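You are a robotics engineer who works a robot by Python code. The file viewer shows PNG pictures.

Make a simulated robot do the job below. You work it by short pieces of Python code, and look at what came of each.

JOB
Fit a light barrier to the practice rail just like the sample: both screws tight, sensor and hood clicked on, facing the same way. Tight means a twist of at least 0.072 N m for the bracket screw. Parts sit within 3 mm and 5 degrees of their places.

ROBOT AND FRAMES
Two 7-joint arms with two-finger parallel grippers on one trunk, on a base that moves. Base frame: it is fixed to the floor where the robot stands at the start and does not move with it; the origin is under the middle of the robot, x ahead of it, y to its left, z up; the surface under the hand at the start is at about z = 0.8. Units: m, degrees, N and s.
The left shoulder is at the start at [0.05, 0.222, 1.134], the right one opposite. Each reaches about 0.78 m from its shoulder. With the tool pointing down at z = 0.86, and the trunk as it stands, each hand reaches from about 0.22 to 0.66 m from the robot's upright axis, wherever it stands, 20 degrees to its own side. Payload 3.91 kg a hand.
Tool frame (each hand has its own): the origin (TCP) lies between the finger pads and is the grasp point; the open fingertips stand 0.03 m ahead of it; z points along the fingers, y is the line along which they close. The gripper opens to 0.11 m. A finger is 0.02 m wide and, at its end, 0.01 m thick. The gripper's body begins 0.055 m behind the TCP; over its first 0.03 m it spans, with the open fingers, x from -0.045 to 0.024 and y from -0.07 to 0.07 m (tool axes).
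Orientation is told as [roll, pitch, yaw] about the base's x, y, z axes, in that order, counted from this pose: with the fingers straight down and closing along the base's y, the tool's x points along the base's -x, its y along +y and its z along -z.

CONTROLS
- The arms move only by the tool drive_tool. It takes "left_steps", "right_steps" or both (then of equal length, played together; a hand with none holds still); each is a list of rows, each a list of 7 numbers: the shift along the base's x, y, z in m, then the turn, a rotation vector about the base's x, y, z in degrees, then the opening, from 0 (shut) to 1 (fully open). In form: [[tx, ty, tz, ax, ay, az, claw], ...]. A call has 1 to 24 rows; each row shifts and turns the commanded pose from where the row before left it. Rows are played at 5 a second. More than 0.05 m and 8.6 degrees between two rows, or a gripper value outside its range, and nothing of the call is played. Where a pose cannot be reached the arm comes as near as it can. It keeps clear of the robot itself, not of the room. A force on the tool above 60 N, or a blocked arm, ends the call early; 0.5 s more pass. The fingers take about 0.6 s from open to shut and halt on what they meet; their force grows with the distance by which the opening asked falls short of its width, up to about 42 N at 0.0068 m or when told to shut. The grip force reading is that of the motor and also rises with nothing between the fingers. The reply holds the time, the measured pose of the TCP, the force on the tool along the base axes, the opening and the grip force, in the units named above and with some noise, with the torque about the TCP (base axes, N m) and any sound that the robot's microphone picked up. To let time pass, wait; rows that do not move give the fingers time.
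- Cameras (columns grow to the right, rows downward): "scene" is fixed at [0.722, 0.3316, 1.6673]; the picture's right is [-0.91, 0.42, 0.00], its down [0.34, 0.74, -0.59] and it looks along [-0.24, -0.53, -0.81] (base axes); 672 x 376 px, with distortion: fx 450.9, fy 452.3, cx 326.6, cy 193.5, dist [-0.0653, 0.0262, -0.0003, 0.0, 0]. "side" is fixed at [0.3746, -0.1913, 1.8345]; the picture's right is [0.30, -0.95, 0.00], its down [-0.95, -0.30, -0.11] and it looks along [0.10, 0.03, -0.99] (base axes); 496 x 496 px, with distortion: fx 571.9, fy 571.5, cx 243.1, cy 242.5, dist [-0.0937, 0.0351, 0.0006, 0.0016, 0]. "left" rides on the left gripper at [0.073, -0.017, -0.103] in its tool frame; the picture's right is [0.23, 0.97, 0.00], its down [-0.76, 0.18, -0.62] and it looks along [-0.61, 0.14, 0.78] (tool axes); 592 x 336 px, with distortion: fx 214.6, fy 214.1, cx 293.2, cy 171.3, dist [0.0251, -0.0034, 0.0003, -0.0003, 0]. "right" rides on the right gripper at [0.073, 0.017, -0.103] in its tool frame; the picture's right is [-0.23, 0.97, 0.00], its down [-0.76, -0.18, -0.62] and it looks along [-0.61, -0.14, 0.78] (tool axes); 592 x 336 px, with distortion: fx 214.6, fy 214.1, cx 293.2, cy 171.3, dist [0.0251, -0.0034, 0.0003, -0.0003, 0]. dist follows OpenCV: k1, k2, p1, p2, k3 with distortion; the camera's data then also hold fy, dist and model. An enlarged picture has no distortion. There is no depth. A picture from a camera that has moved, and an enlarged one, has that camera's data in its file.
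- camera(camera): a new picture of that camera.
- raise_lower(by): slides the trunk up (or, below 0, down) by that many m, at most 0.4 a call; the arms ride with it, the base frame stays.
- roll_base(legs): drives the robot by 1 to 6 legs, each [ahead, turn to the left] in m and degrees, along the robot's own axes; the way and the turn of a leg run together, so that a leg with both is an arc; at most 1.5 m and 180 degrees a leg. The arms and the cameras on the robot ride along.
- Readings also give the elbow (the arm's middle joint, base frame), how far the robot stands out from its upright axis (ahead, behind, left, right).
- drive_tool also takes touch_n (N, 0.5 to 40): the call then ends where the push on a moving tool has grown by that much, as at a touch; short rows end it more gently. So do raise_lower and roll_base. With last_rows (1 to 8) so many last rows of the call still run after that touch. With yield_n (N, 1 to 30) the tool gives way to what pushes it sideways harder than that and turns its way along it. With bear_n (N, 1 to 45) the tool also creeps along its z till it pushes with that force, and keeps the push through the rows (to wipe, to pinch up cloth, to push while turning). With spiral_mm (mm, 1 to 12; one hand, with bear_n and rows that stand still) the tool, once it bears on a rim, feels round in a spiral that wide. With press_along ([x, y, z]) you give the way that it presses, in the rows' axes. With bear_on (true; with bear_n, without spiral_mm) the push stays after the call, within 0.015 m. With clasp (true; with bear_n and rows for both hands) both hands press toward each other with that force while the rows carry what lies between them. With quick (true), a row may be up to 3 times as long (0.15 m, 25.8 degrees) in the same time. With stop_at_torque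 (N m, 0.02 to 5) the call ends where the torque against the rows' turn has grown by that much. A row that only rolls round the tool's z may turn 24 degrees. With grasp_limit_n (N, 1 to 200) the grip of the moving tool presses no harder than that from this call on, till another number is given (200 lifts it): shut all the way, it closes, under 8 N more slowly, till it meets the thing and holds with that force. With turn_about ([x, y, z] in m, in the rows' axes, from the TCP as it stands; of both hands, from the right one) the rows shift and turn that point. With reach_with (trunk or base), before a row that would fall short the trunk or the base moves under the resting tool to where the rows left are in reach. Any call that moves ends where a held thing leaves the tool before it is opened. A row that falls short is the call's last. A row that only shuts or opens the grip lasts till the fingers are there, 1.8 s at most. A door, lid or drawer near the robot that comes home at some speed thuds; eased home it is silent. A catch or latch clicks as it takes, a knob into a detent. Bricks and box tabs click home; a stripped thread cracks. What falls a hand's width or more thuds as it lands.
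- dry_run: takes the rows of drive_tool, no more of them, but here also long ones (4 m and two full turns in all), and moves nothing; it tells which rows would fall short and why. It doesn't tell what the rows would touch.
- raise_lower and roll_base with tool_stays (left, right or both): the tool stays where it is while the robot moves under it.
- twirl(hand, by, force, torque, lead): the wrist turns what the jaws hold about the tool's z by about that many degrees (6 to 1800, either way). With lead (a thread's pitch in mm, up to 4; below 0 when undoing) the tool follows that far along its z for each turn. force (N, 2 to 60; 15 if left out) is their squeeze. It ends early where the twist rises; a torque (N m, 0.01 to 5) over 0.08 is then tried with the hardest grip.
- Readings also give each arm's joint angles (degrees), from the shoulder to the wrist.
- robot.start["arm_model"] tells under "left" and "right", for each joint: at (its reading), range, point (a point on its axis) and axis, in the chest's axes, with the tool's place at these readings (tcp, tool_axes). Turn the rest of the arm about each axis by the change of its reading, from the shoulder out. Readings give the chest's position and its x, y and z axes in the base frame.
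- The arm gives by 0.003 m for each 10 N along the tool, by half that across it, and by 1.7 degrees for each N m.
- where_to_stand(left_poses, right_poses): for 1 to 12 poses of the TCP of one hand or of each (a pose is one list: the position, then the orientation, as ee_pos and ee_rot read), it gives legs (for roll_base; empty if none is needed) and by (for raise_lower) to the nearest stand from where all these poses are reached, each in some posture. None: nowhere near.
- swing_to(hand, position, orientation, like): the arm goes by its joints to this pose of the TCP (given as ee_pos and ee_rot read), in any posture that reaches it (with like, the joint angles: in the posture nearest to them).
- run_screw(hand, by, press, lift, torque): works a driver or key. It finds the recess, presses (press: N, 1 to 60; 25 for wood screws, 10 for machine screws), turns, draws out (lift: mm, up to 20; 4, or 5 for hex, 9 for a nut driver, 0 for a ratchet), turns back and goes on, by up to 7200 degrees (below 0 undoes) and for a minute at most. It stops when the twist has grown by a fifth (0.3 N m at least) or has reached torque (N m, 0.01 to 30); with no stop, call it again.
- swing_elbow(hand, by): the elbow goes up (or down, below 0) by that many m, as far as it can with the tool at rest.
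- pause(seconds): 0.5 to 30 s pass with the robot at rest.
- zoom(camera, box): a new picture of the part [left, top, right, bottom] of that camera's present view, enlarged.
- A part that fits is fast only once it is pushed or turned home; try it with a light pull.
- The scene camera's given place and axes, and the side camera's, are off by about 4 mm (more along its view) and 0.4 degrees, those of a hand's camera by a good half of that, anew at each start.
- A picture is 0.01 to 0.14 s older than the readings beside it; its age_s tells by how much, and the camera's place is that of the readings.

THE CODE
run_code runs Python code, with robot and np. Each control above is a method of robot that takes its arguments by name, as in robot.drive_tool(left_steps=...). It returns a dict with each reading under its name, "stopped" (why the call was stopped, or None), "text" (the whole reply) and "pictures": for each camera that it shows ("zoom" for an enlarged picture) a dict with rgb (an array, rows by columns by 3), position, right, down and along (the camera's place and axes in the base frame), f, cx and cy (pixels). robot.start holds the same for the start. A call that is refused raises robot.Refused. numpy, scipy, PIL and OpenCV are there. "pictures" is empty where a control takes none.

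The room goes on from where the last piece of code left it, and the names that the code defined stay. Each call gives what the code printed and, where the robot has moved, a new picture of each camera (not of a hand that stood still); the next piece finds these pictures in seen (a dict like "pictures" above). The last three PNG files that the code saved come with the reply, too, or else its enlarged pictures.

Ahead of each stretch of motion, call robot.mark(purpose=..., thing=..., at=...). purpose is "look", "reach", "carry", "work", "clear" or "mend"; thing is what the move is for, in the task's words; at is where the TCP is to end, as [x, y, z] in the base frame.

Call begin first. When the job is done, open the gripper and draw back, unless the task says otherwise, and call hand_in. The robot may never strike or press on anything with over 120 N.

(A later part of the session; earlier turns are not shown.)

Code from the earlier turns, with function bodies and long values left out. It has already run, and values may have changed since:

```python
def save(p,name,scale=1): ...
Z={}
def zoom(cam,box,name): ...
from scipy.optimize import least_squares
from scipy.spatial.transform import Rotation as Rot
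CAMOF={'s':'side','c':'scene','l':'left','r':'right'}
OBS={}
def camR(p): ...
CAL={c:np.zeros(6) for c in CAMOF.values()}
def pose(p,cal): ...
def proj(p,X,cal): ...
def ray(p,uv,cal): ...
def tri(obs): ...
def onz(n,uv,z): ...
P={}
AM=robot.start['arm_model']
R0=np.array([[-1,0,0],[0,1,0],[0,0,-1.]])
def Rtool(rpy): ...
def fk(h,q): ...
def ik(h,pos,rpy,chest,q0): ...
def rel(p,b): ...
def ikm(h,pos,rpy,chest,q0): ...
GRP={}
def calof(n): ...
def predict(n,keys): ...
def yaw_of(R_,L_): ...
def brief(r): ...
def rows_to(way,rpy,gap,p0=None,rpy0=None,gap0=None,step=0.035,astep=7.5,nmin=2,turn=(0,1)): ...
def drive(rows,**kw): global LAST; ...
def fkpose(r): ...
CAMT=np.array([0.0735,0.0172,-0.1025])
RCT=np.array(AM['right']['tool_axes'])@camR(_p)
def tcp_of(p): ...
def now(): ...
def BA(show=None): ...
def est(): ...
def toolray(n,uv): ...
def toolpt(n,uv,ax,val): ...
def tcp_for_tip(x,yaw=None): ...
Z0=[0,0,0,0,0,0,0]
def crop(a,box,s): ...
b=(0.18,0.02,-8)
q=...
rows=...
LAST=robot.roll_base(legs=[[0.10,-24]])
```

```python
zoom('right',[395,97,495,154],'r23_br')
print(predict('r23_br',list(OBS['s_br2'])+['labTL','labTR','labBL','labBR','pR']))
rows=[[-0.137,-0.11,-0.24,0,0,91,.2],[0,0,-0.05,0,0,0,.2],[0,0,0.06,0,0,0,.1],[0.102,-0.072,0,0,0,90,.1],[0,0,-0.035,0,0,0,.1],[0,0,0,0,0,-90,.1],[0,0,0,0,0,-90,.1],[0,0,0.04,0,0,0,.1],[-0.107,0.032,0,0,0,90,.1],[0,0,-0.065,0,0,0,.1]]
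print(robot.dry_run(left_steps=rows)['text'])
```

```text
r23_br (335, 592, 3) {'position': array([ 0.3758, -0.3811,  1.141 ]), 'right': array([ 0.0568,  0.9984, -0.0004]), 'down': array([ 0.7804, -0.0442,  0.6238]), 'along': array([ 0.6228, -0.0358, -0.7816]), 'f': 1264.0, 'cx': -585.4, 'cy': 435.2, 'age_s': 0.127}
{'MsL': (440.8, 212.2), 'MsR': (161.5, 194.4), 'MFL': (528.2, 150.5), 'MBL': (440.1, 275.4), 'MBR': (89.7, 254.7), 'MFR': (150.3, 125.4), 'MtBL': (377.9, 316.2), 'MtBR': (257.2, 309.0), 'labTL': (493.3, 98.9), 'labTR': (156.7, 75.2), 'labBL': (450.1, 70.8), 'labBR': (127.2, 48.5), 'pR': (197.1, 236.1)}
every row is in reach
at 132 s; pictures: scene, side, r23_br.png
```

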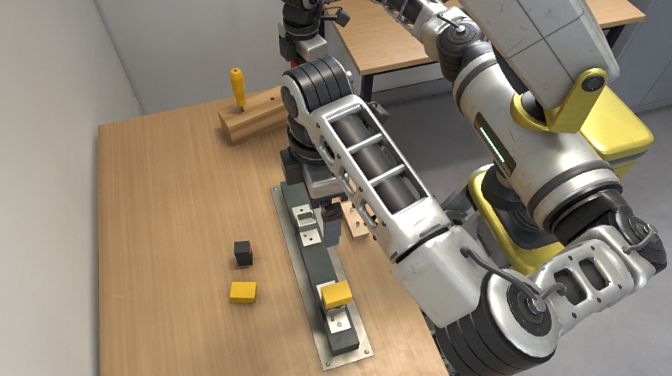

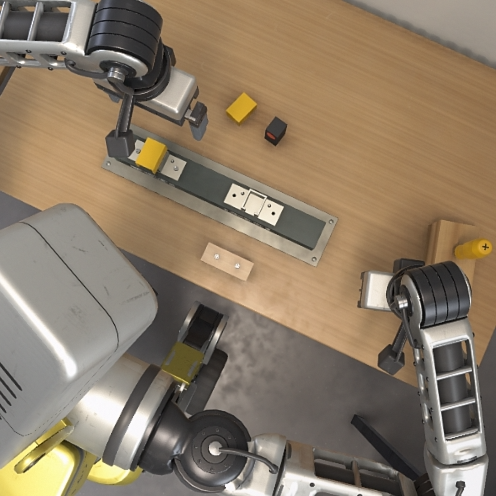

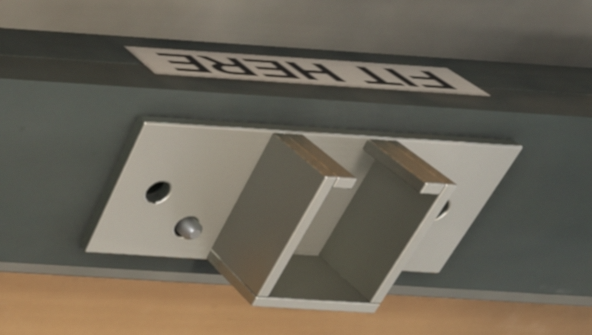

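```python
OBS['r23_screws']=dict(scR=(243.5,172.5),scL=(409.5,185.5),kFR=(151,64),kBL=(424,266),kBR=(74,239),kFL=(528,97))
OBS['r23_br']=dict(MsR=(159,192),MFL=(523,146),MBL=(438,272),MBR=(86,251),MFR=(144,121),MtBL=(374,312),MtBR=(253,305),labTL=(490,96),labTR=(155,73),labBL=(447,68),labBR=(124,46))
OBS['l5_br']=dict(MsL=(440,188.5),MsR=(125.5,109.5),MFL=(491,112),MBL=(484,282),MBR=(85,186),MFR=(65,2),MtBL=(324.5,263),MtBR=(186,230))
BA(['scR','scL','hL','hR','MsL','MsR'])
CT={'right':CAMT,'left':np.array([0.0735,-0.0172,-0.1025])}
RC={'right':RCT,'left':np.array(AM['left']['tool_axes'])@camR(robot.start['pictures']['left'])}
def brief(r,h='right'):
    print('t',r['time_s'],'pos',r[h+'_ee_pos'],'rot',r[h+'_ee_rot'],'F',r[h+'_contact_force'],'T',r[h+'_wrist_torque'],'gap',r[h+'_finger_gap'],'grip',r[h+'_finger_force'],'q',r[h+'_joint angles'],'stopped',r['stopped'])
    known=('time_s','trunk','robot x','stands','chest')+tuple(a+b for a in('left','right') for b in('_ee','_contact_force:','_wrist','_finger','_joint','_elbow'))
    for l in r['text'].split('\n'):
        if not l.startswith(known): print('  >',l)
def drive(rows,h='right',**kw):
    global LAST
    for i in range(0,len(rows),24):
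        LAST=robot.drive_tool(**{h+'_steps':rows[i:i+24]},**kw); brief(LAST,h)
        if LAST['stopped']: break
    return LAST
def tcp_of(p,h='right'):
    Rt=camR(p)@RC[h].T; return np.array(p['position'])-Rt@CT[h],Rt
def est(h='right'):
    a,Rt=tcp_of(robot.camera(camera=h)['pictures'][h],h)
    p,R,_=fk(h,LAST[h+'_joint angles']); A=np.array(LAST['chest axes']).T; b=A@p+LAST['chest position']
    return (a+2*b+np.array(LAST[h+'_ee_pos']))/4,Rot.from_matrix(((Rt+A@R)/2)@R0.T).as_euler('xyz',degrees=True)
def toolpt(n,uv,ax,val):
    h=CAMOF[n[0]];p=Z[n]; c=CAL[h]; o=CT[h]+RC[h]@c[:3]; d=RC[h]@Rot.from_rotvec(c[3:]).as_matrix()@np.array([(uv[0]-p['cx'])/p['f'],(uv[1]-p['cy'])/p['f'],1]); return o+d*(val-o[ax])/d[ax]
E=est('left'); print(E)
rows=rows_to([[0.440,-0.16,0.96],P['scR']+[0,0,0.038]],[0,0,83],0.022,p0=E[0],rpy0=E[1],gap0=0.11,step=0.047,astep=8.4,turn=(0,.95))
print(len(rows),robot.dry_run(left_steps=rows)['text'])
drive(rows+[[0,0,0,0,0,0,0.2]],'left')
print(est('left'))
zoom('left',[220,70,380,160],'l6_scr')
zoom('right',[440,5,570,80],'r23_b')
print(predict('l6_scr',['scR','scL','kFR','kBR']))
```

```text
side [ 0.  -1.6 -4.1] [-0.01  0.15 -0.1 ] [1.3 1.2 1.7]
scene [ 1.   1.9 11.5] [ 0.16 -0.27 -0.07] [1.3 1.5 1.6]
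left [0.7 1.4 0.6] [ 0.06 -0.15  0.14] [0.7 1.1 1.3]
right [-0.8 -0.5  0.7] [-0.29  0.18  0.14] [0.5 1.  1.3]
l [-0.2  1.1  0.1] [-0.03  0.01 -0.04]
l2 [-0.4  0.1 -0.1] [ 0.01 -0.04  0.02]
l3 [ 0.1  0.1 -0.1] [-0.  0. -0.]
l5 [ 0.6 -1.4  0.2] [0.02 0.02 0.03]
r [ 0.6 -0.3 -0.1] [0.02 0.02 0.01]
r12 [ 0.2  0.  -0.1] [0.   0.   0.01]
r13 [-0.5  0.7  0. ] [-0.02 -0.   -0.02]
r15 [-0.1 -0.3  0.3] [ 0.01 -0.    0.  ]
r2 [-0.7 -0.3 -0.5] [-0.01  0.   -0.01]
r23 [ 0.   0.6 -0.7] [-0.02  0.    0.01]
r3 [ 0.1 -0.1  0.6] [ 0.01 -0.02  0.  ]
r4 [0.4 0.2 0.5] [-0.01  0.    0.01]
r6 [ 0.3 -0.3 -0.2] [ 0.01  0.01 -0.  ]
r9 [-0.6 -0.1  0.2] [-0.01 -0.   -0.  ]
scR [ 0.438  -0.163   0.8299] [0.4 0.4 1.6]
scL [ 0.4431 -0.1234  0.8298] [0.4 0.4 1.6]
hL [ 0.5544 -0.1195  0.8403] [0.5 0.5 1.6]
hR [ 0.5447 -0.195   0.8401] [0.4 0.4 1.6]
MsL [ 0.5545 -0.1199  0.8443] [0.5 0.5 1.7]
MsR [ 0.5448 -0.1953  0.8444] [0.4 0.4 1.6]
r2_sens {'oFR': [1.3, 2.4]}
(array([ 0.5797, -0.0123,  1.1456]), array([ 0.0135, -0.0393, -7.7857]))
14 every row is in reach
t 135.6 pos [0.4368, -0.1645, 0.868] rot [0.2, -0.1, 82.6] F [0.7, 0.6, -0.4] T [-0.01, 0.03, 0.01] gap 0.022 grip 0.1 q [101.0, -17.7, -112.8, 90.2, -78.3, 64.4, 13.7] stopped None
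  > left joints allow a turn about the tool's z of: [180.0, -160.0]
(array([ 0.4374, -0.1646,  0.8684]), array([ 0.1069, -0.2   , 82.7339]))
l6_scr (335, 592, 3) {'position': array([ 0.4451, -0.2394,  0.9707]), 'right': array([-0.9949, -0.1012,  0.0014]), 'down': array([-0.078 ,  0.7754,  0.6266]), 'along': array([-0.0645,  0.6233, -0.7794]), 'f': 796.4, 'cx': 270.8, 'cy': 375.8, 'age_s': 0.112}
r23_b (335, 592, 3) {'position': array([ 0.3759, -0.3816,  1.1408]), 'right': array([0.0573, 0.9984, 0.0004]), 'down': array([ 0.7805, -0.045 ,  0.6236]), 'along': array([ 0.6226, -0.0355, -0.7817]), 'f': 964.2, 'cx': -629.8, 'cy': 733.5, 'age_s': 0.102}
{'scR': (264.5, 225.4), 'scL': (226.5, 378.3), 'kFR': (384.0, 103.1), 'kBR': (201.1, 60.2)}
at 136 s; pictures: scene, left, side, l6_scr.png, r23_b.png
```

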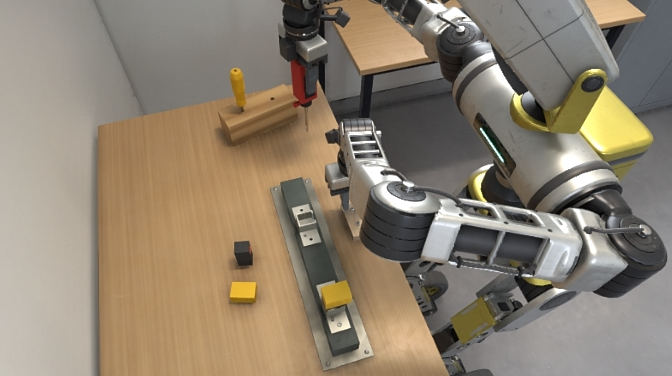

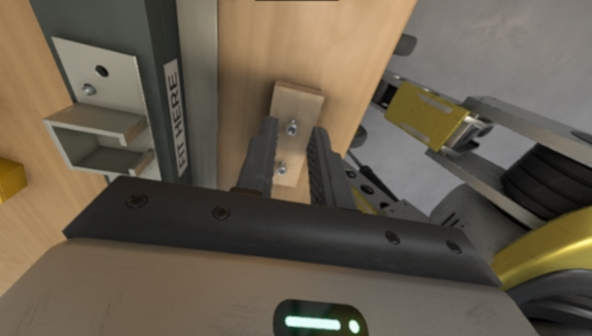

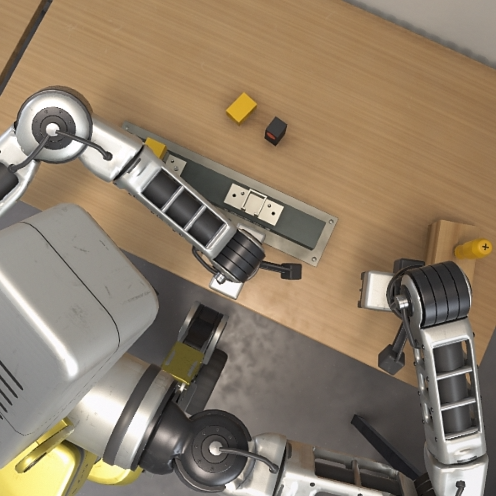

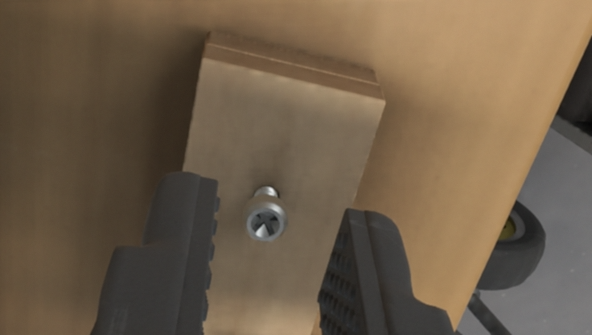

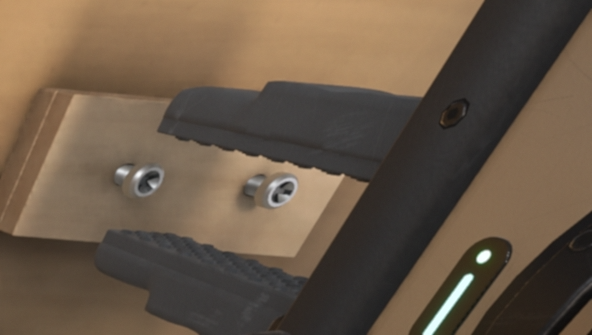

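```python
zoom('left',[20,25,220,185],'l6_br')
print(predict('l6_br',list(OBS['s_br2'])+['labTL','labTR','labBL','labBR','pR']))
OBS['l6_scr']=dict(scR=(265,224.5),kFR=(386,101),kBR=(202,57),fA=(218,180),fB=(346,208))
OBS['r24_b']=dict(scR=(150,181),scL=(283.5,191.5),kFR=(74,94),kBL=(295,257),kBR=(12,235),fA=(108,230),fB=(157,131)); Z['r24_b']=Z['r23_b']
BA(['scR','fA','fB'])
E=est('left');Rt=Rtool(E[1])
for k in('scR','fA','fB'): print(k,Rt.T@(P[k]-E[0]))
t,Rt=tcp_of(Z['l6_scr'],'left'); t=t+camR(Z['l6_scr'])@GRP['l6'][:3]
for k in('scR','fA','fB'): print(k,Rt.T@(P[k]-t))
```

```text
l6_br (335, 592, 3) {'position': array([ 0.4451, -0.2394,  0.9707]), 'right': array([-0.9949, -0.1012,  0.0014]), 'down': array([-0.078 ,  0.7754,  0.6266]), 'along': array([-0.0645,  0.6233, -0.7794]), 'f': 453.1, 'cx': 632.4, 'cy': 305.6, 'age_s': 0.112}
{'MsL': (300.6, 316.6), 'MsR': (236.1, 101.3), 'MFL': (360.0, 346.8), 'MBL': (254.3, 330.4), 'MBR': (135.6, 32.2), 'MFR': (304.1, 69.6), 'MtBL': (168.9, 302.6), 'MtBR': (115.6, 202.2), 'labTL': (393.1, 319.6), 'labTR': (362.4, 86.1), 'labBL': (410.1, 293.4), 'labBR': (388.4, 72.3), 'pR': (202.8, 143.7)}
side [ 0.1 -1.6 -4.3] [-0.    0.16 -0.11] [1.3 1.2 1.7]
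scene [ 0.9  1.8 11.3] [ 0.17 -0.27 -0.07] [1.2 1.4 1.5]
left [0.5 1.5 0.7] [ 0.06 -0.16  0.12] [0.5 1.  1.3]
right [-0.7 -0.3  0.5] [-0.3   0.16  0.13] [0.4 1.  1.2]
l [-0.2  1.2 -0.1] [-0.02  0.01 -0.04]
l2 [-0.3  0.1 -0.2] [ 0.01 -0.04  0.02]
l3 [ 0.1  0.1 -0.1] [ 0.  0. -0.]
l5 [ 0.7 -1.3  0.1] [0.02 0.02 0.03]
l6 [-0.1  0.   0.3] [-0.  0. -0.]
r [ 0.5 -0.3 -0.1] [0.03 0.02 0.  ]
r12 [ 0.3  0.  -0.1] [0.   0.   0.01]
r13 [-0.7  0.7 -0.1] [-0.02 -0.01 -0.02]
r15 [ 0.  -0.2  0.4] [0. 0. 0.]
r2 [-0.9 -0.4 -0.5] [-0.01  0.01 -0.02]
r23 [-0.2  0.6 -0.8] [-0.02  0.    0.01]
r24 [ 0.5 -0.2  0. ] [ 0.   -0.    0.01]
r3 [ 0.  -0.1  0.6] [ 0.01 -0.02  0.  ]
r4 [0.3 0.3 0.5] [-0.01  0.    0.01]
r6 [ 0.1 -0.3 -0.2] [ 0.    0.   -0.01]
r9 [-0.4 -0.1  0.2] [-0.01 -0.   -0.  ]
scR [ 0.4382 -0.1632  0.8303] [0.3 0.3 1.6]
fA [ 0.4478 -0.1765  0.8406] [0.4 0.7 1.9]
fB [ 0.4244 -0.1726  0.8392] [0.4 0.5 1.7]
r2_sens {'oFR': [1.3, 2.4]}
c_ed4 {'bar1': [1.9, 0.3]}
scR [-0.0014 -0.0006  0.0381]
fA [ 0.0105 -0.0118  0.0277]
fB [0.0097 0.0119 0.0291]
scR [-0.0004 -0.0008  0.038 ]
fA [ 0.0115 -0.012   0.0276]
fB [0.0107 0.0117 0.029 ]
at 136 s; pictures: l6_br.png
```

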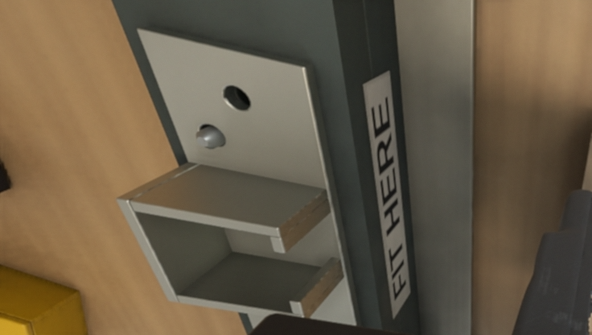

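```python
OBS['l6_br']=dict(MsR=(237,98),MBR=(137,28),MFR=(305,67),MtBL=(170,300),MtBR=(117,199),labTL=(393,318),labTR=(363,83),labBL=(410,291),labBR=(390,70))
g=0.02/0.11
drive([[0.0008,0.0009,-0.005,-0.1,0.2,0.2,g],[0,0,-0.006,0,0,0,g],[0,0,-0.003,0,0,0,g],[0,0,0,0,0,0,g]],'left')
print(est('left'))
zoom('left',[245,100,345,160],'l7_scr')
zoom('right',[445,20,525,70],'r25_b')
```

```text
t 136.6 pos [0.4396, -0.1634, 0.8543] rot [0.2, 0.2, 83.2] F [0.6, 0.0, 0.3] T [0.02, -0.02, 0.0] gap 0.0191 grip 0.1 q [98.1, -17.3, -113.6, 89.9, -81.2, 64.0, 14.6] stopped None
  > left joints allow a turn about the tool's z of: [180.0, -160.0]
(array([ 0.4387, -0.1634,  0.854 ]), array([ 0.2446,  0.2329, 83.1852]))
l7_scr (335, 592, 3) {'position': array([ 0.447 , -0.2372,  0.9565]), 'right': array([-0.994 , -0.1094,  0.0063]), 'down': array([-0.0819,  0.7798,  0.6207]), 'along': array([-0.0728,  0.6164, -0.784 ]), 'f': 1197.0, 'cx': 285.7, 'cy': 397.7, 'age_s': 0.117}
r25_b (335, 592, 3) {'position': array([ 0.3759, -0.3816,  1.1405]), 'right': array([0.0571, 0.9984, 0.0001]), 'down': array([ 0.7806, -0.0447,  0.6235]), 'along': array([ 0.6225, -0.0355, -0.7818]), 'f': 1446.2, 'cx': -967.1, 'cy': 1002.1, 'age_s': 0.106}
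at 137 s; pictures: scene, left, side, l7_scr.png, r25_b.png
```

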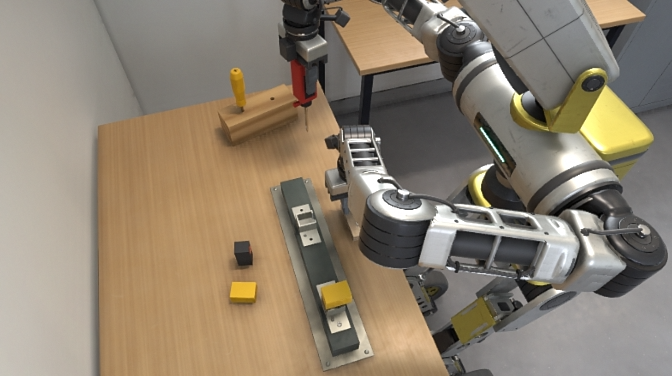

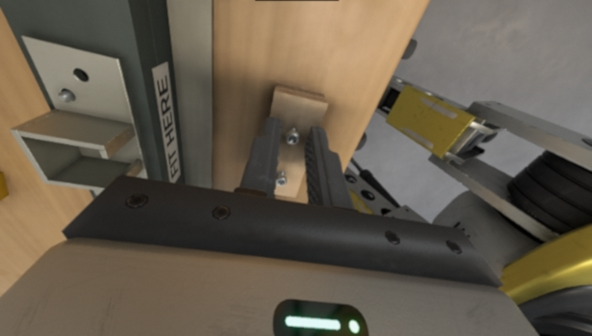

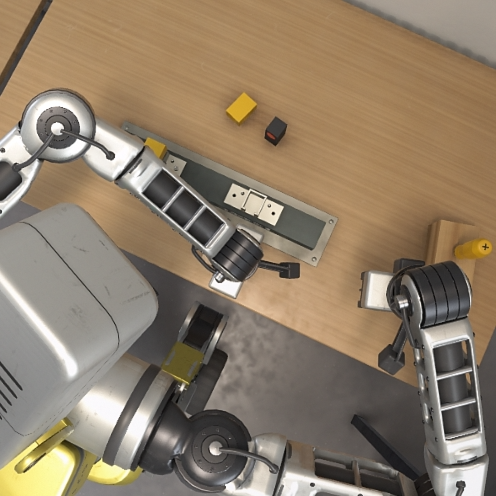

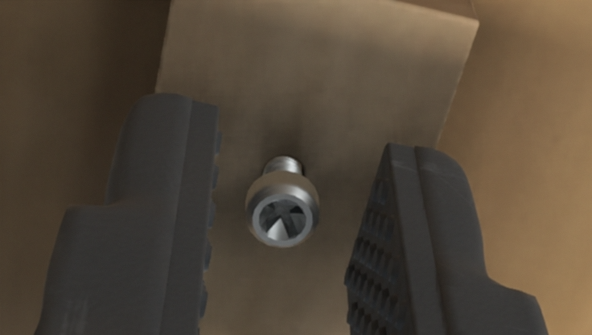

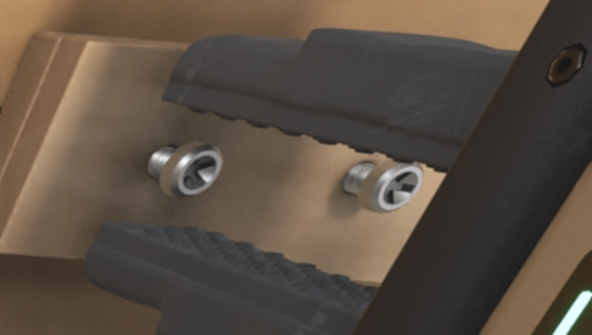

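```python
print(toolpt('l7_scr',(283,220),2,0.0237),toolpt('l7_scr',(219,106),0,0.01),toolpt('l7_scr',(387,143),0,0.01))
drive([Z0],'left',grasp_limit_n=20)
robot.mark(purpose='carry',thing='first screw',at=[0.5447,-0.195,0.88])
drive([[0,0,0.003,0,0,0,0],[0,0,0.008,0,0,0,0],[0,0,0.012,0,0,0,0],[0,0,0.008,0,0,0,0]],'left')
print(est('left'))
zoom('left',[245,100,345,160],'l8_scr')
zoom('right',[465,20,545,70],'r26_b')
```

```text
[ 0.0005 -0.0003  0.0237] [ 0.01   -0.0103  0.0308] [0.01   0.0105 0.0305]
t 137.6 pos [0.4384, -0.163, 0.8547] rot [0.2, 0.2, 83.2] F [0.4, 0.5, 0.3] T [0.01, 0.01, -0.02] gap 0.0078 grip 31.7 q [98.1, -17.2, -113.6, 89.8, -81.1, 64.0, 14.5] stopped None
  > left_mean force: [-0.01, 0.28, 0.15]
  > right_mean force: [-0.02, 0.01, -3.25]
  > left joints allow a turn about the tool's z of: [180.0, -160.0]
t 138.8 pos [0.4367, -0.1621, 0.8857] rot [0.2, 0.2, 83.2] F [0.3, 0.0, -0.1] T [-0.03, -0.03, 0.02] gap 0.0078 grip 31.8 q [101.4, -15.9, -109.9, 91.8, -78.7, 66.8, 14.5] stopped None
  > left joints allow a turn about the tool's z of: [180.0, -160.0]
(array([ 0.437 , -0.1623,  0.885 ]), array([ 0.2391,  0.2127, 83.2225]))
l8_scr (335, 592, 3) {'position': array([ 0.4455, -0.2359,  0.9871]), 'right': array([-0.9938, -0.1107,  0.0062]), 'down': array([-0.083 ,  0.7794,  0.6209]), 'along': array([-0.0736,  0.6166, -0.7839]), 'f': 1197.0, 'cx': 285.7, 'cy': 397.7, 'age_s': 0.126}
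r26_b (335, 592, 3) {'position': array([ 0.3759, -0.3816,  1.1408]), 'right': array([0.0572, 0.9984, 0.0004]), 'down': array([ 0.7803, -0.045 ,  0.6238]), 'along': array([ 0.6228, -0.0354, -0.7815]), 'f': 1446.2, 'cx': -1095.5, 'cy': 999.9, 'age_s': 0.116}
at 139 s; pictures: scene, left, side, l8_scr.png, r26_b.png
```

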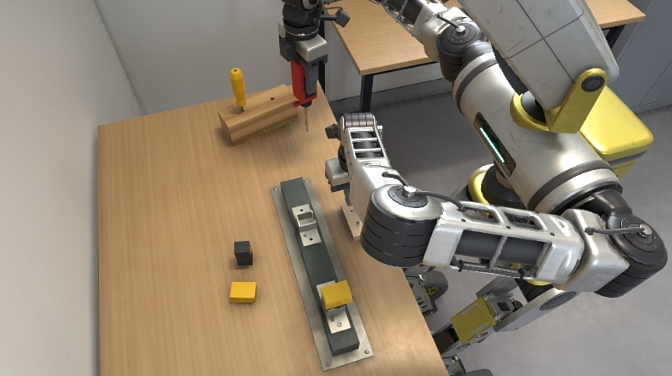

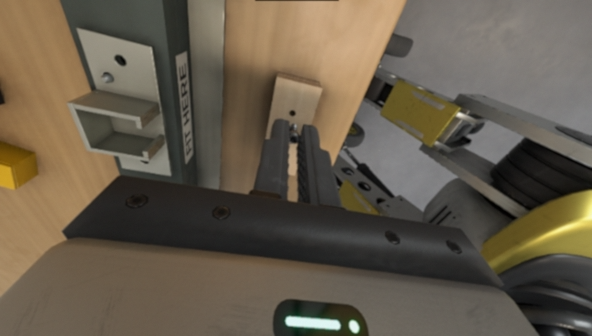

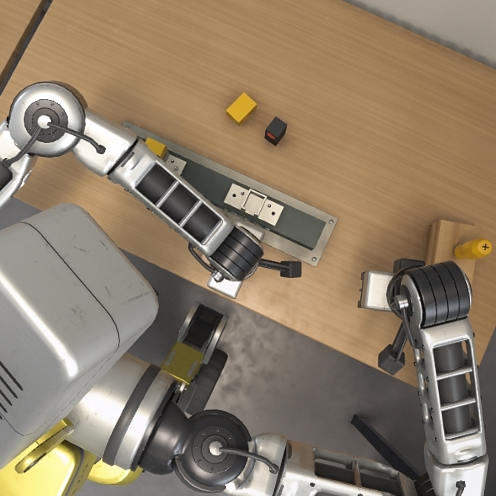

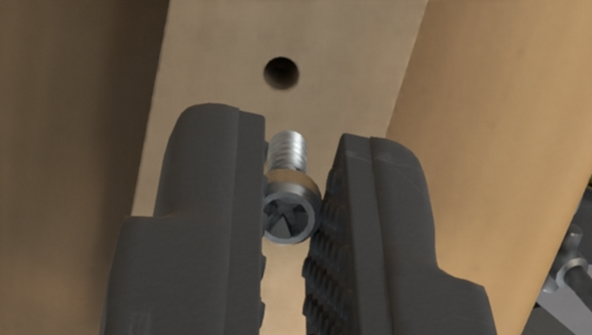

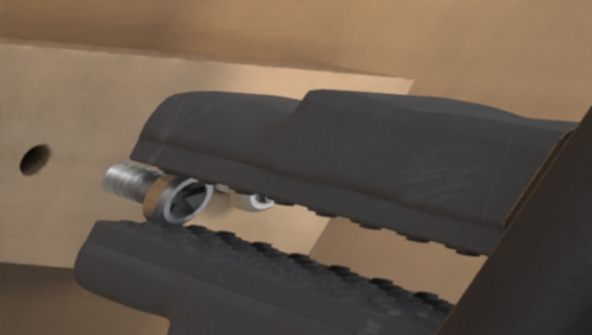

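```python
def same_cam(n,ref):   # a resting camera: use the fitted place of an earlier picture
    g,gr=n.split('_')[0],ref.split('_')[0]
    for k in('position','right','down','along'): Z[n][k]=Z[ref][k]
    GRP[g]=GRP[gr]
OBS['r26_b']=dict(kFL=(415,80),hd1=(190,199),en1=(116,179))
OBS['l8_scr']=dict(hd1=(288,217),en1=(288,148))
print(predict('r26_b',['kFL']))
hd=tri([('l8_scr',(288,217)),('r26_b',(190,199))]); en=tri([('l8_scr',(288,148)),('r26_b',(116,179))])
E=est('left');Rt=Rtool(E[1]);print(Rt.T@(hd-E[0]),Rt.T@(en-E[0]))
print(toolpt('l8_scr',(288,217),2,0.024),toolpt('l8_scr',(288,148),2,0.040))
del OBS['r26_b'],OBS['l8_scr']
SE=np.array([0.0004,0.0,0.040])
tgt=P['hR']+[0,0,0.0035+0.005]-Rtool([0,0,173])@SE; print(tgt)
rows=rows_to([[0.455,-0.17,0.912],[tgt[0],tgt[1],0.912],tgt],[0,0,173],0,p0=E[0]+[0.0005,-0.0003,0],rpy0=E[1],step=0.04,astep=8.4,turn=(0,.92))
print(len(rows),robot.dry_run(left_steps=rows)['text'])
drive(rows+[Z0],'left')
print(est('left'))
zoom('left',[215,70,395,172],'l9_h')
zoom('right',[395,97,495,154],'r27_h')
print(predict('l9_h',['MsR','hR','MBR','MFR','pR','MtBR']),predict('r27_h',['MsR','hR','MBR','MFR','pR','labTR']))
```

```text
{'kFL': (420.1, 79.2)}
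[ 0.0025 -0.      0.0211] [ 0.0017 -0.0001  0.0408]
[0.0009 0.0002 0.024 ] [ 0.002 -0.     0.04 ]
[ 0.5445 -0.1951  0.8889]
14 every row is in reach
t 142.1 pos [0.5457, -0.1934, 0.8889] rot [0.0, -0.1, 172.9] F [0.4, -0.7, 0.1] T [0.04, 0.01, -0.02] gap 0.0078 grip 31.6 q [98.5, -19.3, -113.4, 64.6, -70.4, 70.4, 79.6] stopped None
  > left joints allow a turn about the tool's z of: [250.0, -90.0]
(array([ 0.545 , -0.193 ,  0.8894]), array([ -0.0537,  -0.189 , 172.942 ]))
l9_h (335, 592, 3) {'position': array([ 0.6204, -0.1853,  0.9912]), 'right': array([ 0.1055, -0.9944, -0.0023]), 'down': array([-0.7753, -0.0837,  0.6261]), 'along': array([-0.6228, -0.0643, -0.7797]), 'f': 705.7, 'cx': 257.4, 'cy': 332.1, 'age_s': 0.108}
r27_h (335, 592, 3) {'position': array([ 0.3754, -0.3804,  1.1404]), 'right': array([ 0.0564,  0.9984, -0.0029]), 'down': array([ 0.7805, -0.0422,  0.6238]), 'along': array([ 0.6227, -0.0375, -0.7816]), 'f': 1264.0, 'cx': -585.4, 'cy': 435.2, 'age_s': 0.131}
{'MsR': (267.8, 184.7), 'hR': (266.3, 176.3), 'MBR': (342.0, 118.7), 'MFR': (296.6, 260.2), 'pR': (222.6, 141.2), 'MtBR': (176.4, 131.8)} {'MsR': (161.6, 197.8), 'hR': (155.3, 189.7), 'MBR': (88.3, 257.3), 'MFR': (147.2, 127.1), 'pR': (197.2, 239.4), 'labTR': (157.5, 78.4)}
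at 142 s; pictures: scene, left, side, l9_h.png, r27_h.png
```

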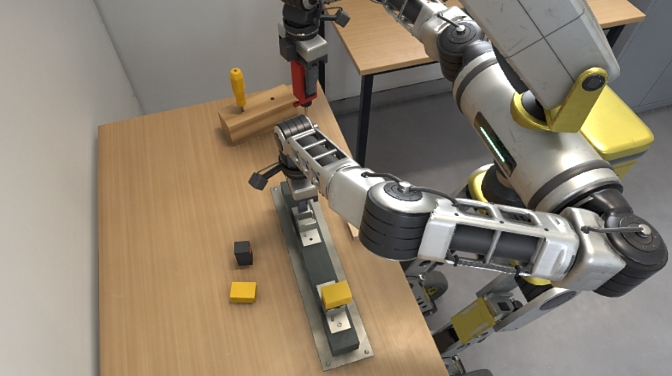

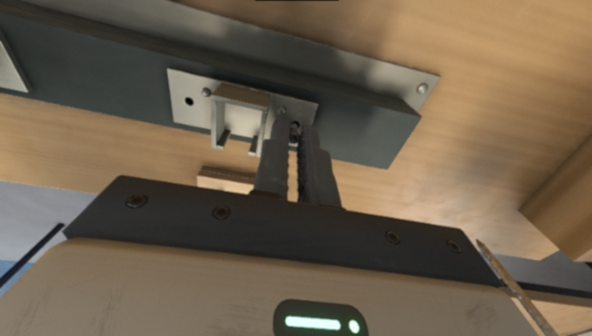

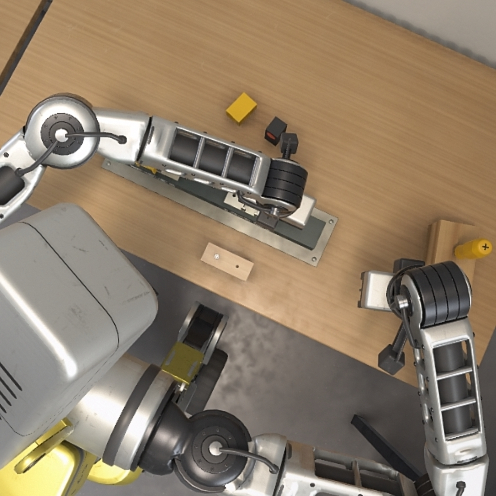

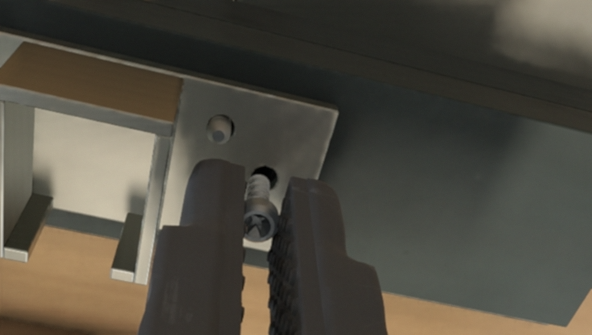

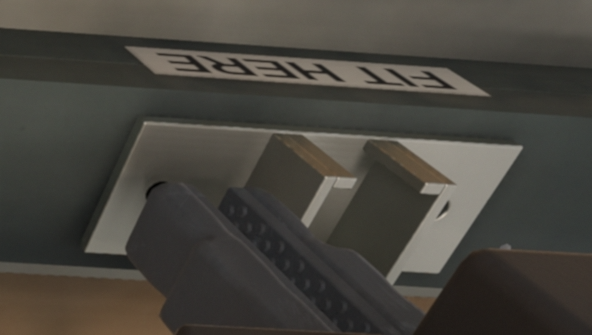

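```python
zoom('left',[155,55,335,157],'l9_g')
zoom('left',[265,103,325,148],'l9_f')
print(predict('l9_g',['MsR','MsL','MBR','MBL','MFL','pR','pL','MtBR','MtBL']))
```

```text
l9_g (335, 592, 3) {'position': array([ 0.6204, -0.1853,  0.9912]), 'right': array([ 0.1055, -0.9944, -0.0023]), 'down': array([-0.7753, -0.0837,  0.6261]), 'along': array([-0.6228, -0.0643, -0.7797]), 'f': 707.5, 'cx': 452.6, 'cy': 381.5, 'age_s': 0.108}
l9_f (335, 592, 3) {'position': array([ 0.6204, -0.1853,  0.9912]), 'right': array([ 0.1055, -0.9944, -0.0023]), 'down': array([-0.7753, -0.0837,  0.6261]), 'along': array([-0.6228, -0.0643, -0.7797]), 'f': 1598.2, 'cx': 282.2, 'cy': 508.5, 'age_s': 0.108}
{'MsR': (463.0, 233.8), 'MsL': (116.4, 159.0), 'MBR': (537.4, 167.6), 'MBL': (48.6, 52.7), 'MFL': (68.4, 225.9), 'pR': (417.7, 190.1), 'pL': (166.4, 134.9), 'MtBR': (371.4, 180.7), 'MtBL': (188.4, 139.4)}
at 142 s; pictures: l9_g.png, l9_f.png
```

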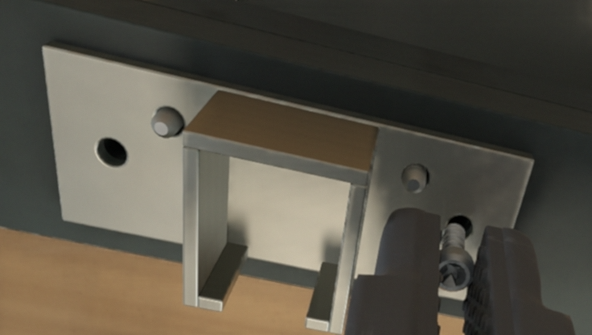

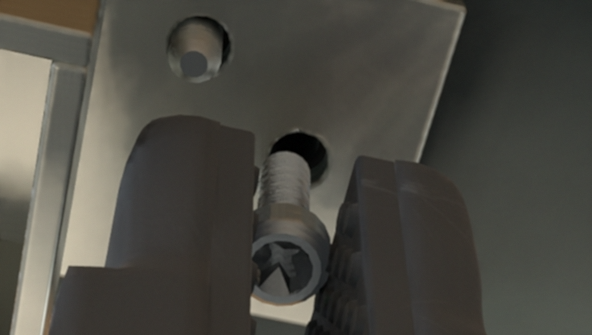

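```python
def resect(n,obs,verbose=True):
    g=n.split('_')[0]; c=CAL[CAMOF[n[0]]]; X=np.array([P[k] for k in obs]); U=np.array(list(obs.values()))
    sg=np.array([.0008]*3+[np.radians(.05)]*3)
    s=least_squares(lambda x:np.r_[(proj(Z[n],X,c+x)-U).ravel()/.8,x/sg],np.zeros(6),x_scale=1e-3)
    GRP[g]=s.x
    if verbose: print(g,np.round(s.x[:3]*1000,1),np.round(np.degrees(s.x[3:]),2),np.round(proj(Z[n],X,c+s.x)-U,1).tolist())
    h=CAMOF[n[0]]; t,Rt=tcp_of(Z[n],h); R=camR(Z[n]); Rn=R@Rot.from_rotvec(s.x[3:]).as_matrix()@RC[h].T
    return Z[n]['position']+R@s.x[:3]-Rn@CT[h],Rn
ob=dict(MsL=(111.3,152),MsR=(459.7,226.7),MBR=(534,159),MBL=(42,45),MFL=(62,220),pR=(413,184),pL=(160.5,129),MtBR=(368,174),MtBL=(183,132))
t,Rt=resect('l9_g',ob); print(t)
print('hole in tool',Rt.T@(P['MsR']-t),Rt.T@(P['hR']-t))
print('head',toolpt('l9_f',(285,267),2,0.024),'end',toolpt('l9_f',(286,173),2,0.042))
```

```text
l9 [0.7 1.1 0.7] [-0.03  0.03  0.04] [[-0.3, 0.5], [-0.0, 1.1], [0.2, 1.9], [0.2, -0.0], [1.1, 0.2], [0.9, -0.4], [0.5, -1.1], [-1.3, -0.9], [-0.6, -0.6]]
[ 0.5437 -0.1939  0.8891]
hole in tool [0.0016 0.0014 0.0444] [0.0015 0.0011 0.0487]
head [0.0009 0.0002 0.024 ] end [0.0012 0.0002 0.042 ]
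at 142 s; pictures: none, as the robot has not moved
```

```python
drive([[0.0003,-0.001,-0.0005,0,0.1,0,0],[0,0,-0.001,0,0,0,0]]+[[0,0,-0.0015,0,0,0,0]]*7,'left',touch_n=3)
print(est('left'))
zoom('left',[155,55,335,157],'l10_g')
zoom('left',[265,103,325,148],'l10_f')
print(predict('l10_g',['MsR','MsL','MBR','MBL','MFL','pR','pL','MtBR','MtBL']))
```

```text
t 144.0 pos [0.5462, -0.1966, 0.8847] rot [0.0, -0.1, 172.8] F [-0.4, 1.0, 0.9] T [-0.04, 0.0, 0.01] gap 0.0078 grip 31.6 q [97.8, -19.9, -113.8, 63.6, -70.6, 70.2, 79.2] stopped stopped in row 7 (left hand): the force on the tool changed by as much as was asked; the commanded pose now lies on the row's line, as far along as the tool got
  > left joints allow a turn about the tool's z of: [250.0, -90.0]
  > stopped in row 7 (left hand): the force on the tool changed by as much as was asked; the commanded pose now lies on the row's line, as far along as the tool got
(array([ 0.5451, -0.1956,  0.8848]), array([  0.0083,  -0.1362, 172.792 ]))
l10_g (335, 592, 3) {'position': array([ 0.6193, -0.1886,  0.9866]), 'right': array([ 0.1024, -0.9948,  0.0005]), 'down': array([-0.776 , -0.0795,  0.6256]), 'along': array([-0.6223, -0.0645, -0.7801]), 'f': 707.5, 'cx': 452.6, 'cy': 381.5, 'age_s': 0.119}
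l10_f (335, 592, 3) {'position': array([ 0.6193, -0.1886,  0.9866]), 'right': array([ 0.1024, -0.9948,  0.0005]), 'down': array([-0.776 , -0.0795,  0.6256]), 'along': array([-0.6223, -0.0645, -0.7801]), 'f': 1598.2, 'cx': 282.2, 'cy': 508.5, 'age_s': 0.119}
{'MsR': (448.2, 237.9), 'MsL': (89.7, 162.6), 'MBR': (523.6, 169.7), 'MBL': (16.7, 53.2), 'MFL': (42.2, 231.6), 'pR': (400.3, 193.4), 'pL': (139.9, 137.7), 'MtBR': (349.3, 184.3), 'MtBL': (158.5, 142.4)}
at 144 s; pictures: scene, left, side, l10_g.png, l10_f.png
```

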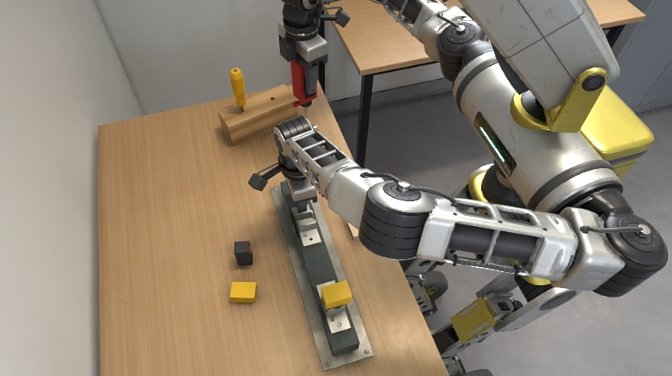

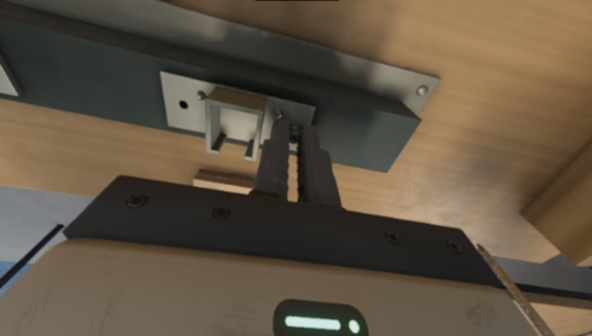

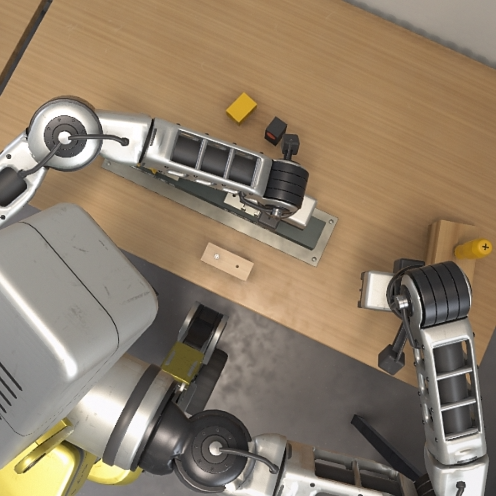

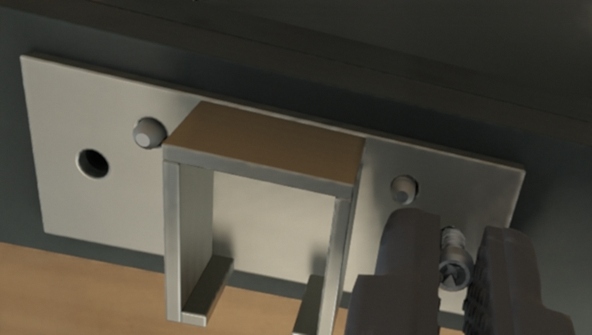

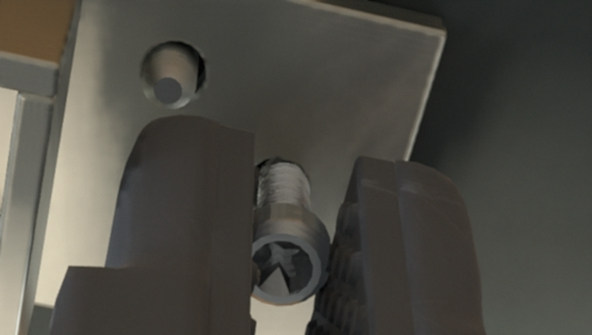

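```python
ob=dict(MsL=(92.5,163.5),MBR=(526,171),MBL=(20,55),MFL=(45,233),pR=(402,194),pL=(143,139),MtBR=(353,186),MtBL=(163,144))
t,Rt=resect('l10_g',ob); print(t,'hole in tool',Rt.T@(P['MsR']-t),Rt.T@(P['hR']-t))
robot.mark(purpose='work',thing='first screw',at=[0.5447,-0.195,0.881])
drive([[0.0001,0.0007,0,0,0,0,0]]+[Z0]*5,'left',bear_n=4)
print(est('left'))
zoom('left',[155,55,335,157],'l11_g')
zoom('left',[265,103,325,148],'l11_f')
```

```text
l10 [-0.5 -0.2 -0.3] [-0.    0.01  0.01] [[0.3, 0.4], [-0.1, -0.1], [0.3, -0.2], [0.2, -0.4], [0.9, 0.6], [0.0, 0.0], [-0.5, -0.2], [-0.8, -0.0]]
[ 0.5442 -0.1959  0.8844] hole in tool [ 0.0008 -0.0005  0.0397] [ 0.0007 -0.0008  0.044 ]
t 145.5 pos [0.545, -0.1943, 0.8778] rot [0.0, 0.0, 172.9] F [-1.3, 1.3, 5.1] T [0.08, -0.02, -0.01] gap 0.0078 grip 31.7 q [97.1, -19.9, -114.3, 63.6, -71.1, 69.6, 79.3] stopped None
  > left_mean force: [0.1, 0.03, 1.16]
  > right_mean force: [-0.07, 0.0, -3.11]
  > left joints allow a turn about the tool's z of: [250.0, -90.0]
(array([ 0.5448, -0.1941,  0.8783]), array([  0.0099,  -0.0122, 172.8494]))
l11_g (335, 592, 3) {'position': array([ 0.6191, -0.1865,  0.98  ]), 'right': array([ 0.1045, -0.9945,  0.0007]), 'down': array([-0.7779, -0.0814,  0.6231]), 'along': array([-0.6197, -0.0657, -0.7821]), 'f': 707.5, 'cx': 452.6, 'cy': 381.5, 'age_s': 0.11}
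l11_f (335, 592, 3) {'position': array([ 0.6191, -0.1865,  0.98  ]), 'right': array([ 0.1045, -0.9945,  0.0007]), 'down': array([-0.7779, -0.0814,  0.6231]), 'along': array([-0.6197, -0.0657, -0.7821]), 'f': 1598.2, 'cx': 282.2, 'cy': 508.5, 'age_s': 0.11}
at 146 s; pictures: scene, left, side, l11_g.png, l11_f.png
```

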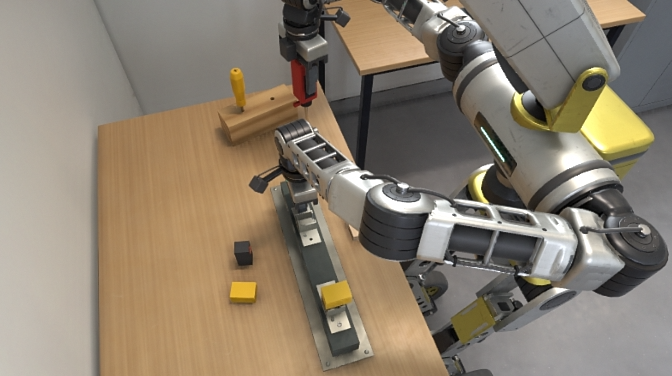

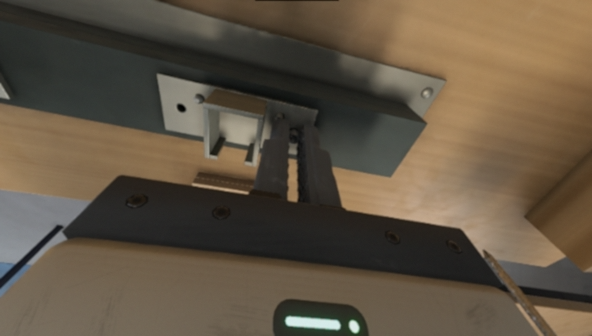

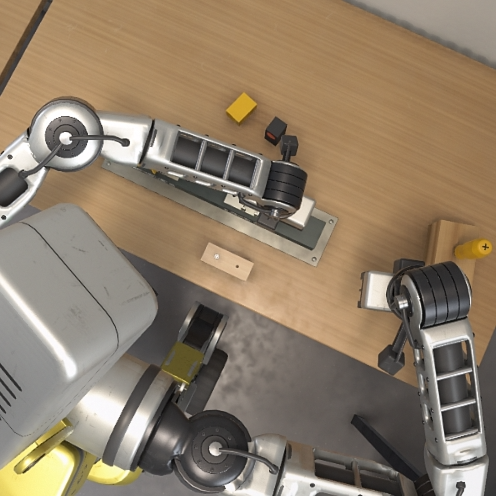

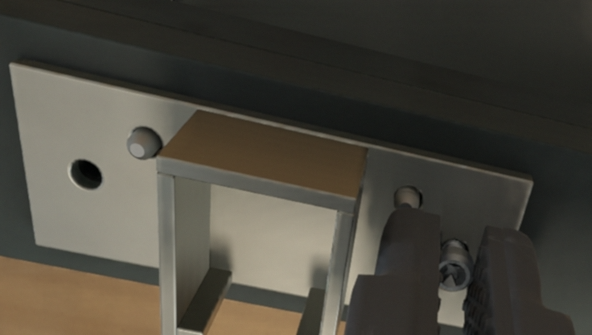

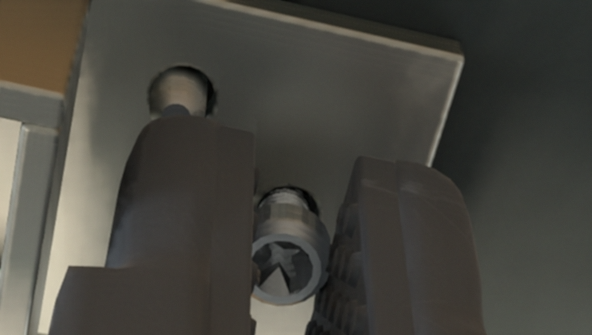

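```python
robot.mark(purpose='clear',thing='first screw',at=[0.5448,-0.1941,0.91])
g=0.015/0.11
drive([[0,-0.0003,0.001,0,0,0,g],[0,0,0,0,0,0,g]],'left')
zoom('left',[265,103,325,148],'l12_f')
E=est('left'); print(E)
robot.mark(purpose='reach',thing='second screw',at=[0.443,-0.1234,0.854])
rows=rows_to([[E[0][0],E[0][1],0.925],P['scL']+[0.004,-0.003,0.085],P['scL']+[0,0,0.038]],[0,0,110],0.02,p0=E[0],rpy0=E[1],step=0.035,turn=(.2,.95))
for r_ in rows[:2]: r_[6]=g
print(len(rows),robot.dry_run(left_steps=rows)['text'])
drive(rows+[[0,0,0,0,0,0,rows[-1][6]]],'left')
print(est('left'))
zoom('left',[220,70,380,160],'l13_scr')
zoom('right',[395,97,495,154],'r28_h')
print(predict('l13_scr',['scL','kFR','kBR','kFL','kBL']))
```

```text
t 146.0 pos [0.545, -0.1947, 0.8778] rot [-0.1, 0.0, 172.9] F [0.0, -0.5, 3.2] T [0.05, -0.05, 0.0] gap 0.0148 grip 0.0 q [97.2, -20.0, -114.4, 63.5, -71.1, 69.7, 79.4] stopped None
  > left joints allow a turn about the tool's z of: [250.0, -90.0]
l12_f (335, 592, 3) {'position': array([ 0.6188, -0.187 ,  0.9801]), 'right': array([ 0.1045, -0.9945, -0.0006]), 'down': array([-0.7788, -0.0823,  0.6218]), 'along': array([-0.6185, -0.0645, -0.7831]), 'f': 1598.2, 'cx': 282.2, 'cy': 508.5, 'age_s': 0.125}
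(array([ 0.5451, -0.1942,  0.8783]), array([ -0.1284,   0.0998, 172.8993]))
14 every row is in reach
t 149.1 pos [0.4434, -0.1226, 0.8677] rot [0.0, -0.5, 110.0] F [0.3, 0.4, 0.2] T [-0.02, 0.04, -0.02] gap 0.0202 grip 0.0 q [99.9, -10.0, -112.7, 99.4, -83.3, 64.8, 43.7] stopped None
  > left joints allow a turn about the tool's z of: [210.0, -130.0]
(array([ 0.443 , -0.1229,  0.8676]), array([  0.006 ,  -0.3991, 109.9472]))
l13_scr (335, 592, 3) {'position': array([ 0.4842, -0.1872,  0.9689]), 'right': array([-0.8384, -0.5452, -0.0013]), 'down': array([-0.4246,  0.6515,  0.6287]), 'along': array([-0.3419,  0.5276, -0.7777]), 'f': 796.4, 'cx': 270.8, 'cy': 375.8, 'age_s': 0.106}
r28_h (335, 592, 3) {'position': array([ 0.3754, -0.3804,  1.1405]), 'right': array([ 0.0565,  0.9984, -0.0029]), 'down': array([ 0.7804, -0.0423,  0.6239]), 'along': array([ 0.6228, -0.0376, -0.7816]), 'f': 1264.0, 'cx': -585.4, 'cy': 435.2, 'age_s': 0.128}
{'scL': (269.7, 222.9), 'kFR': (586.2, -2.4), 'kBR': (449.4, -160.8), 'kFL': (259.6, 319.0), 'kBL': (129.0, 229.6)}
at 149 s; pictures: scene, left, side, l12_f.png, l13_scr.png, r28_h.png
```

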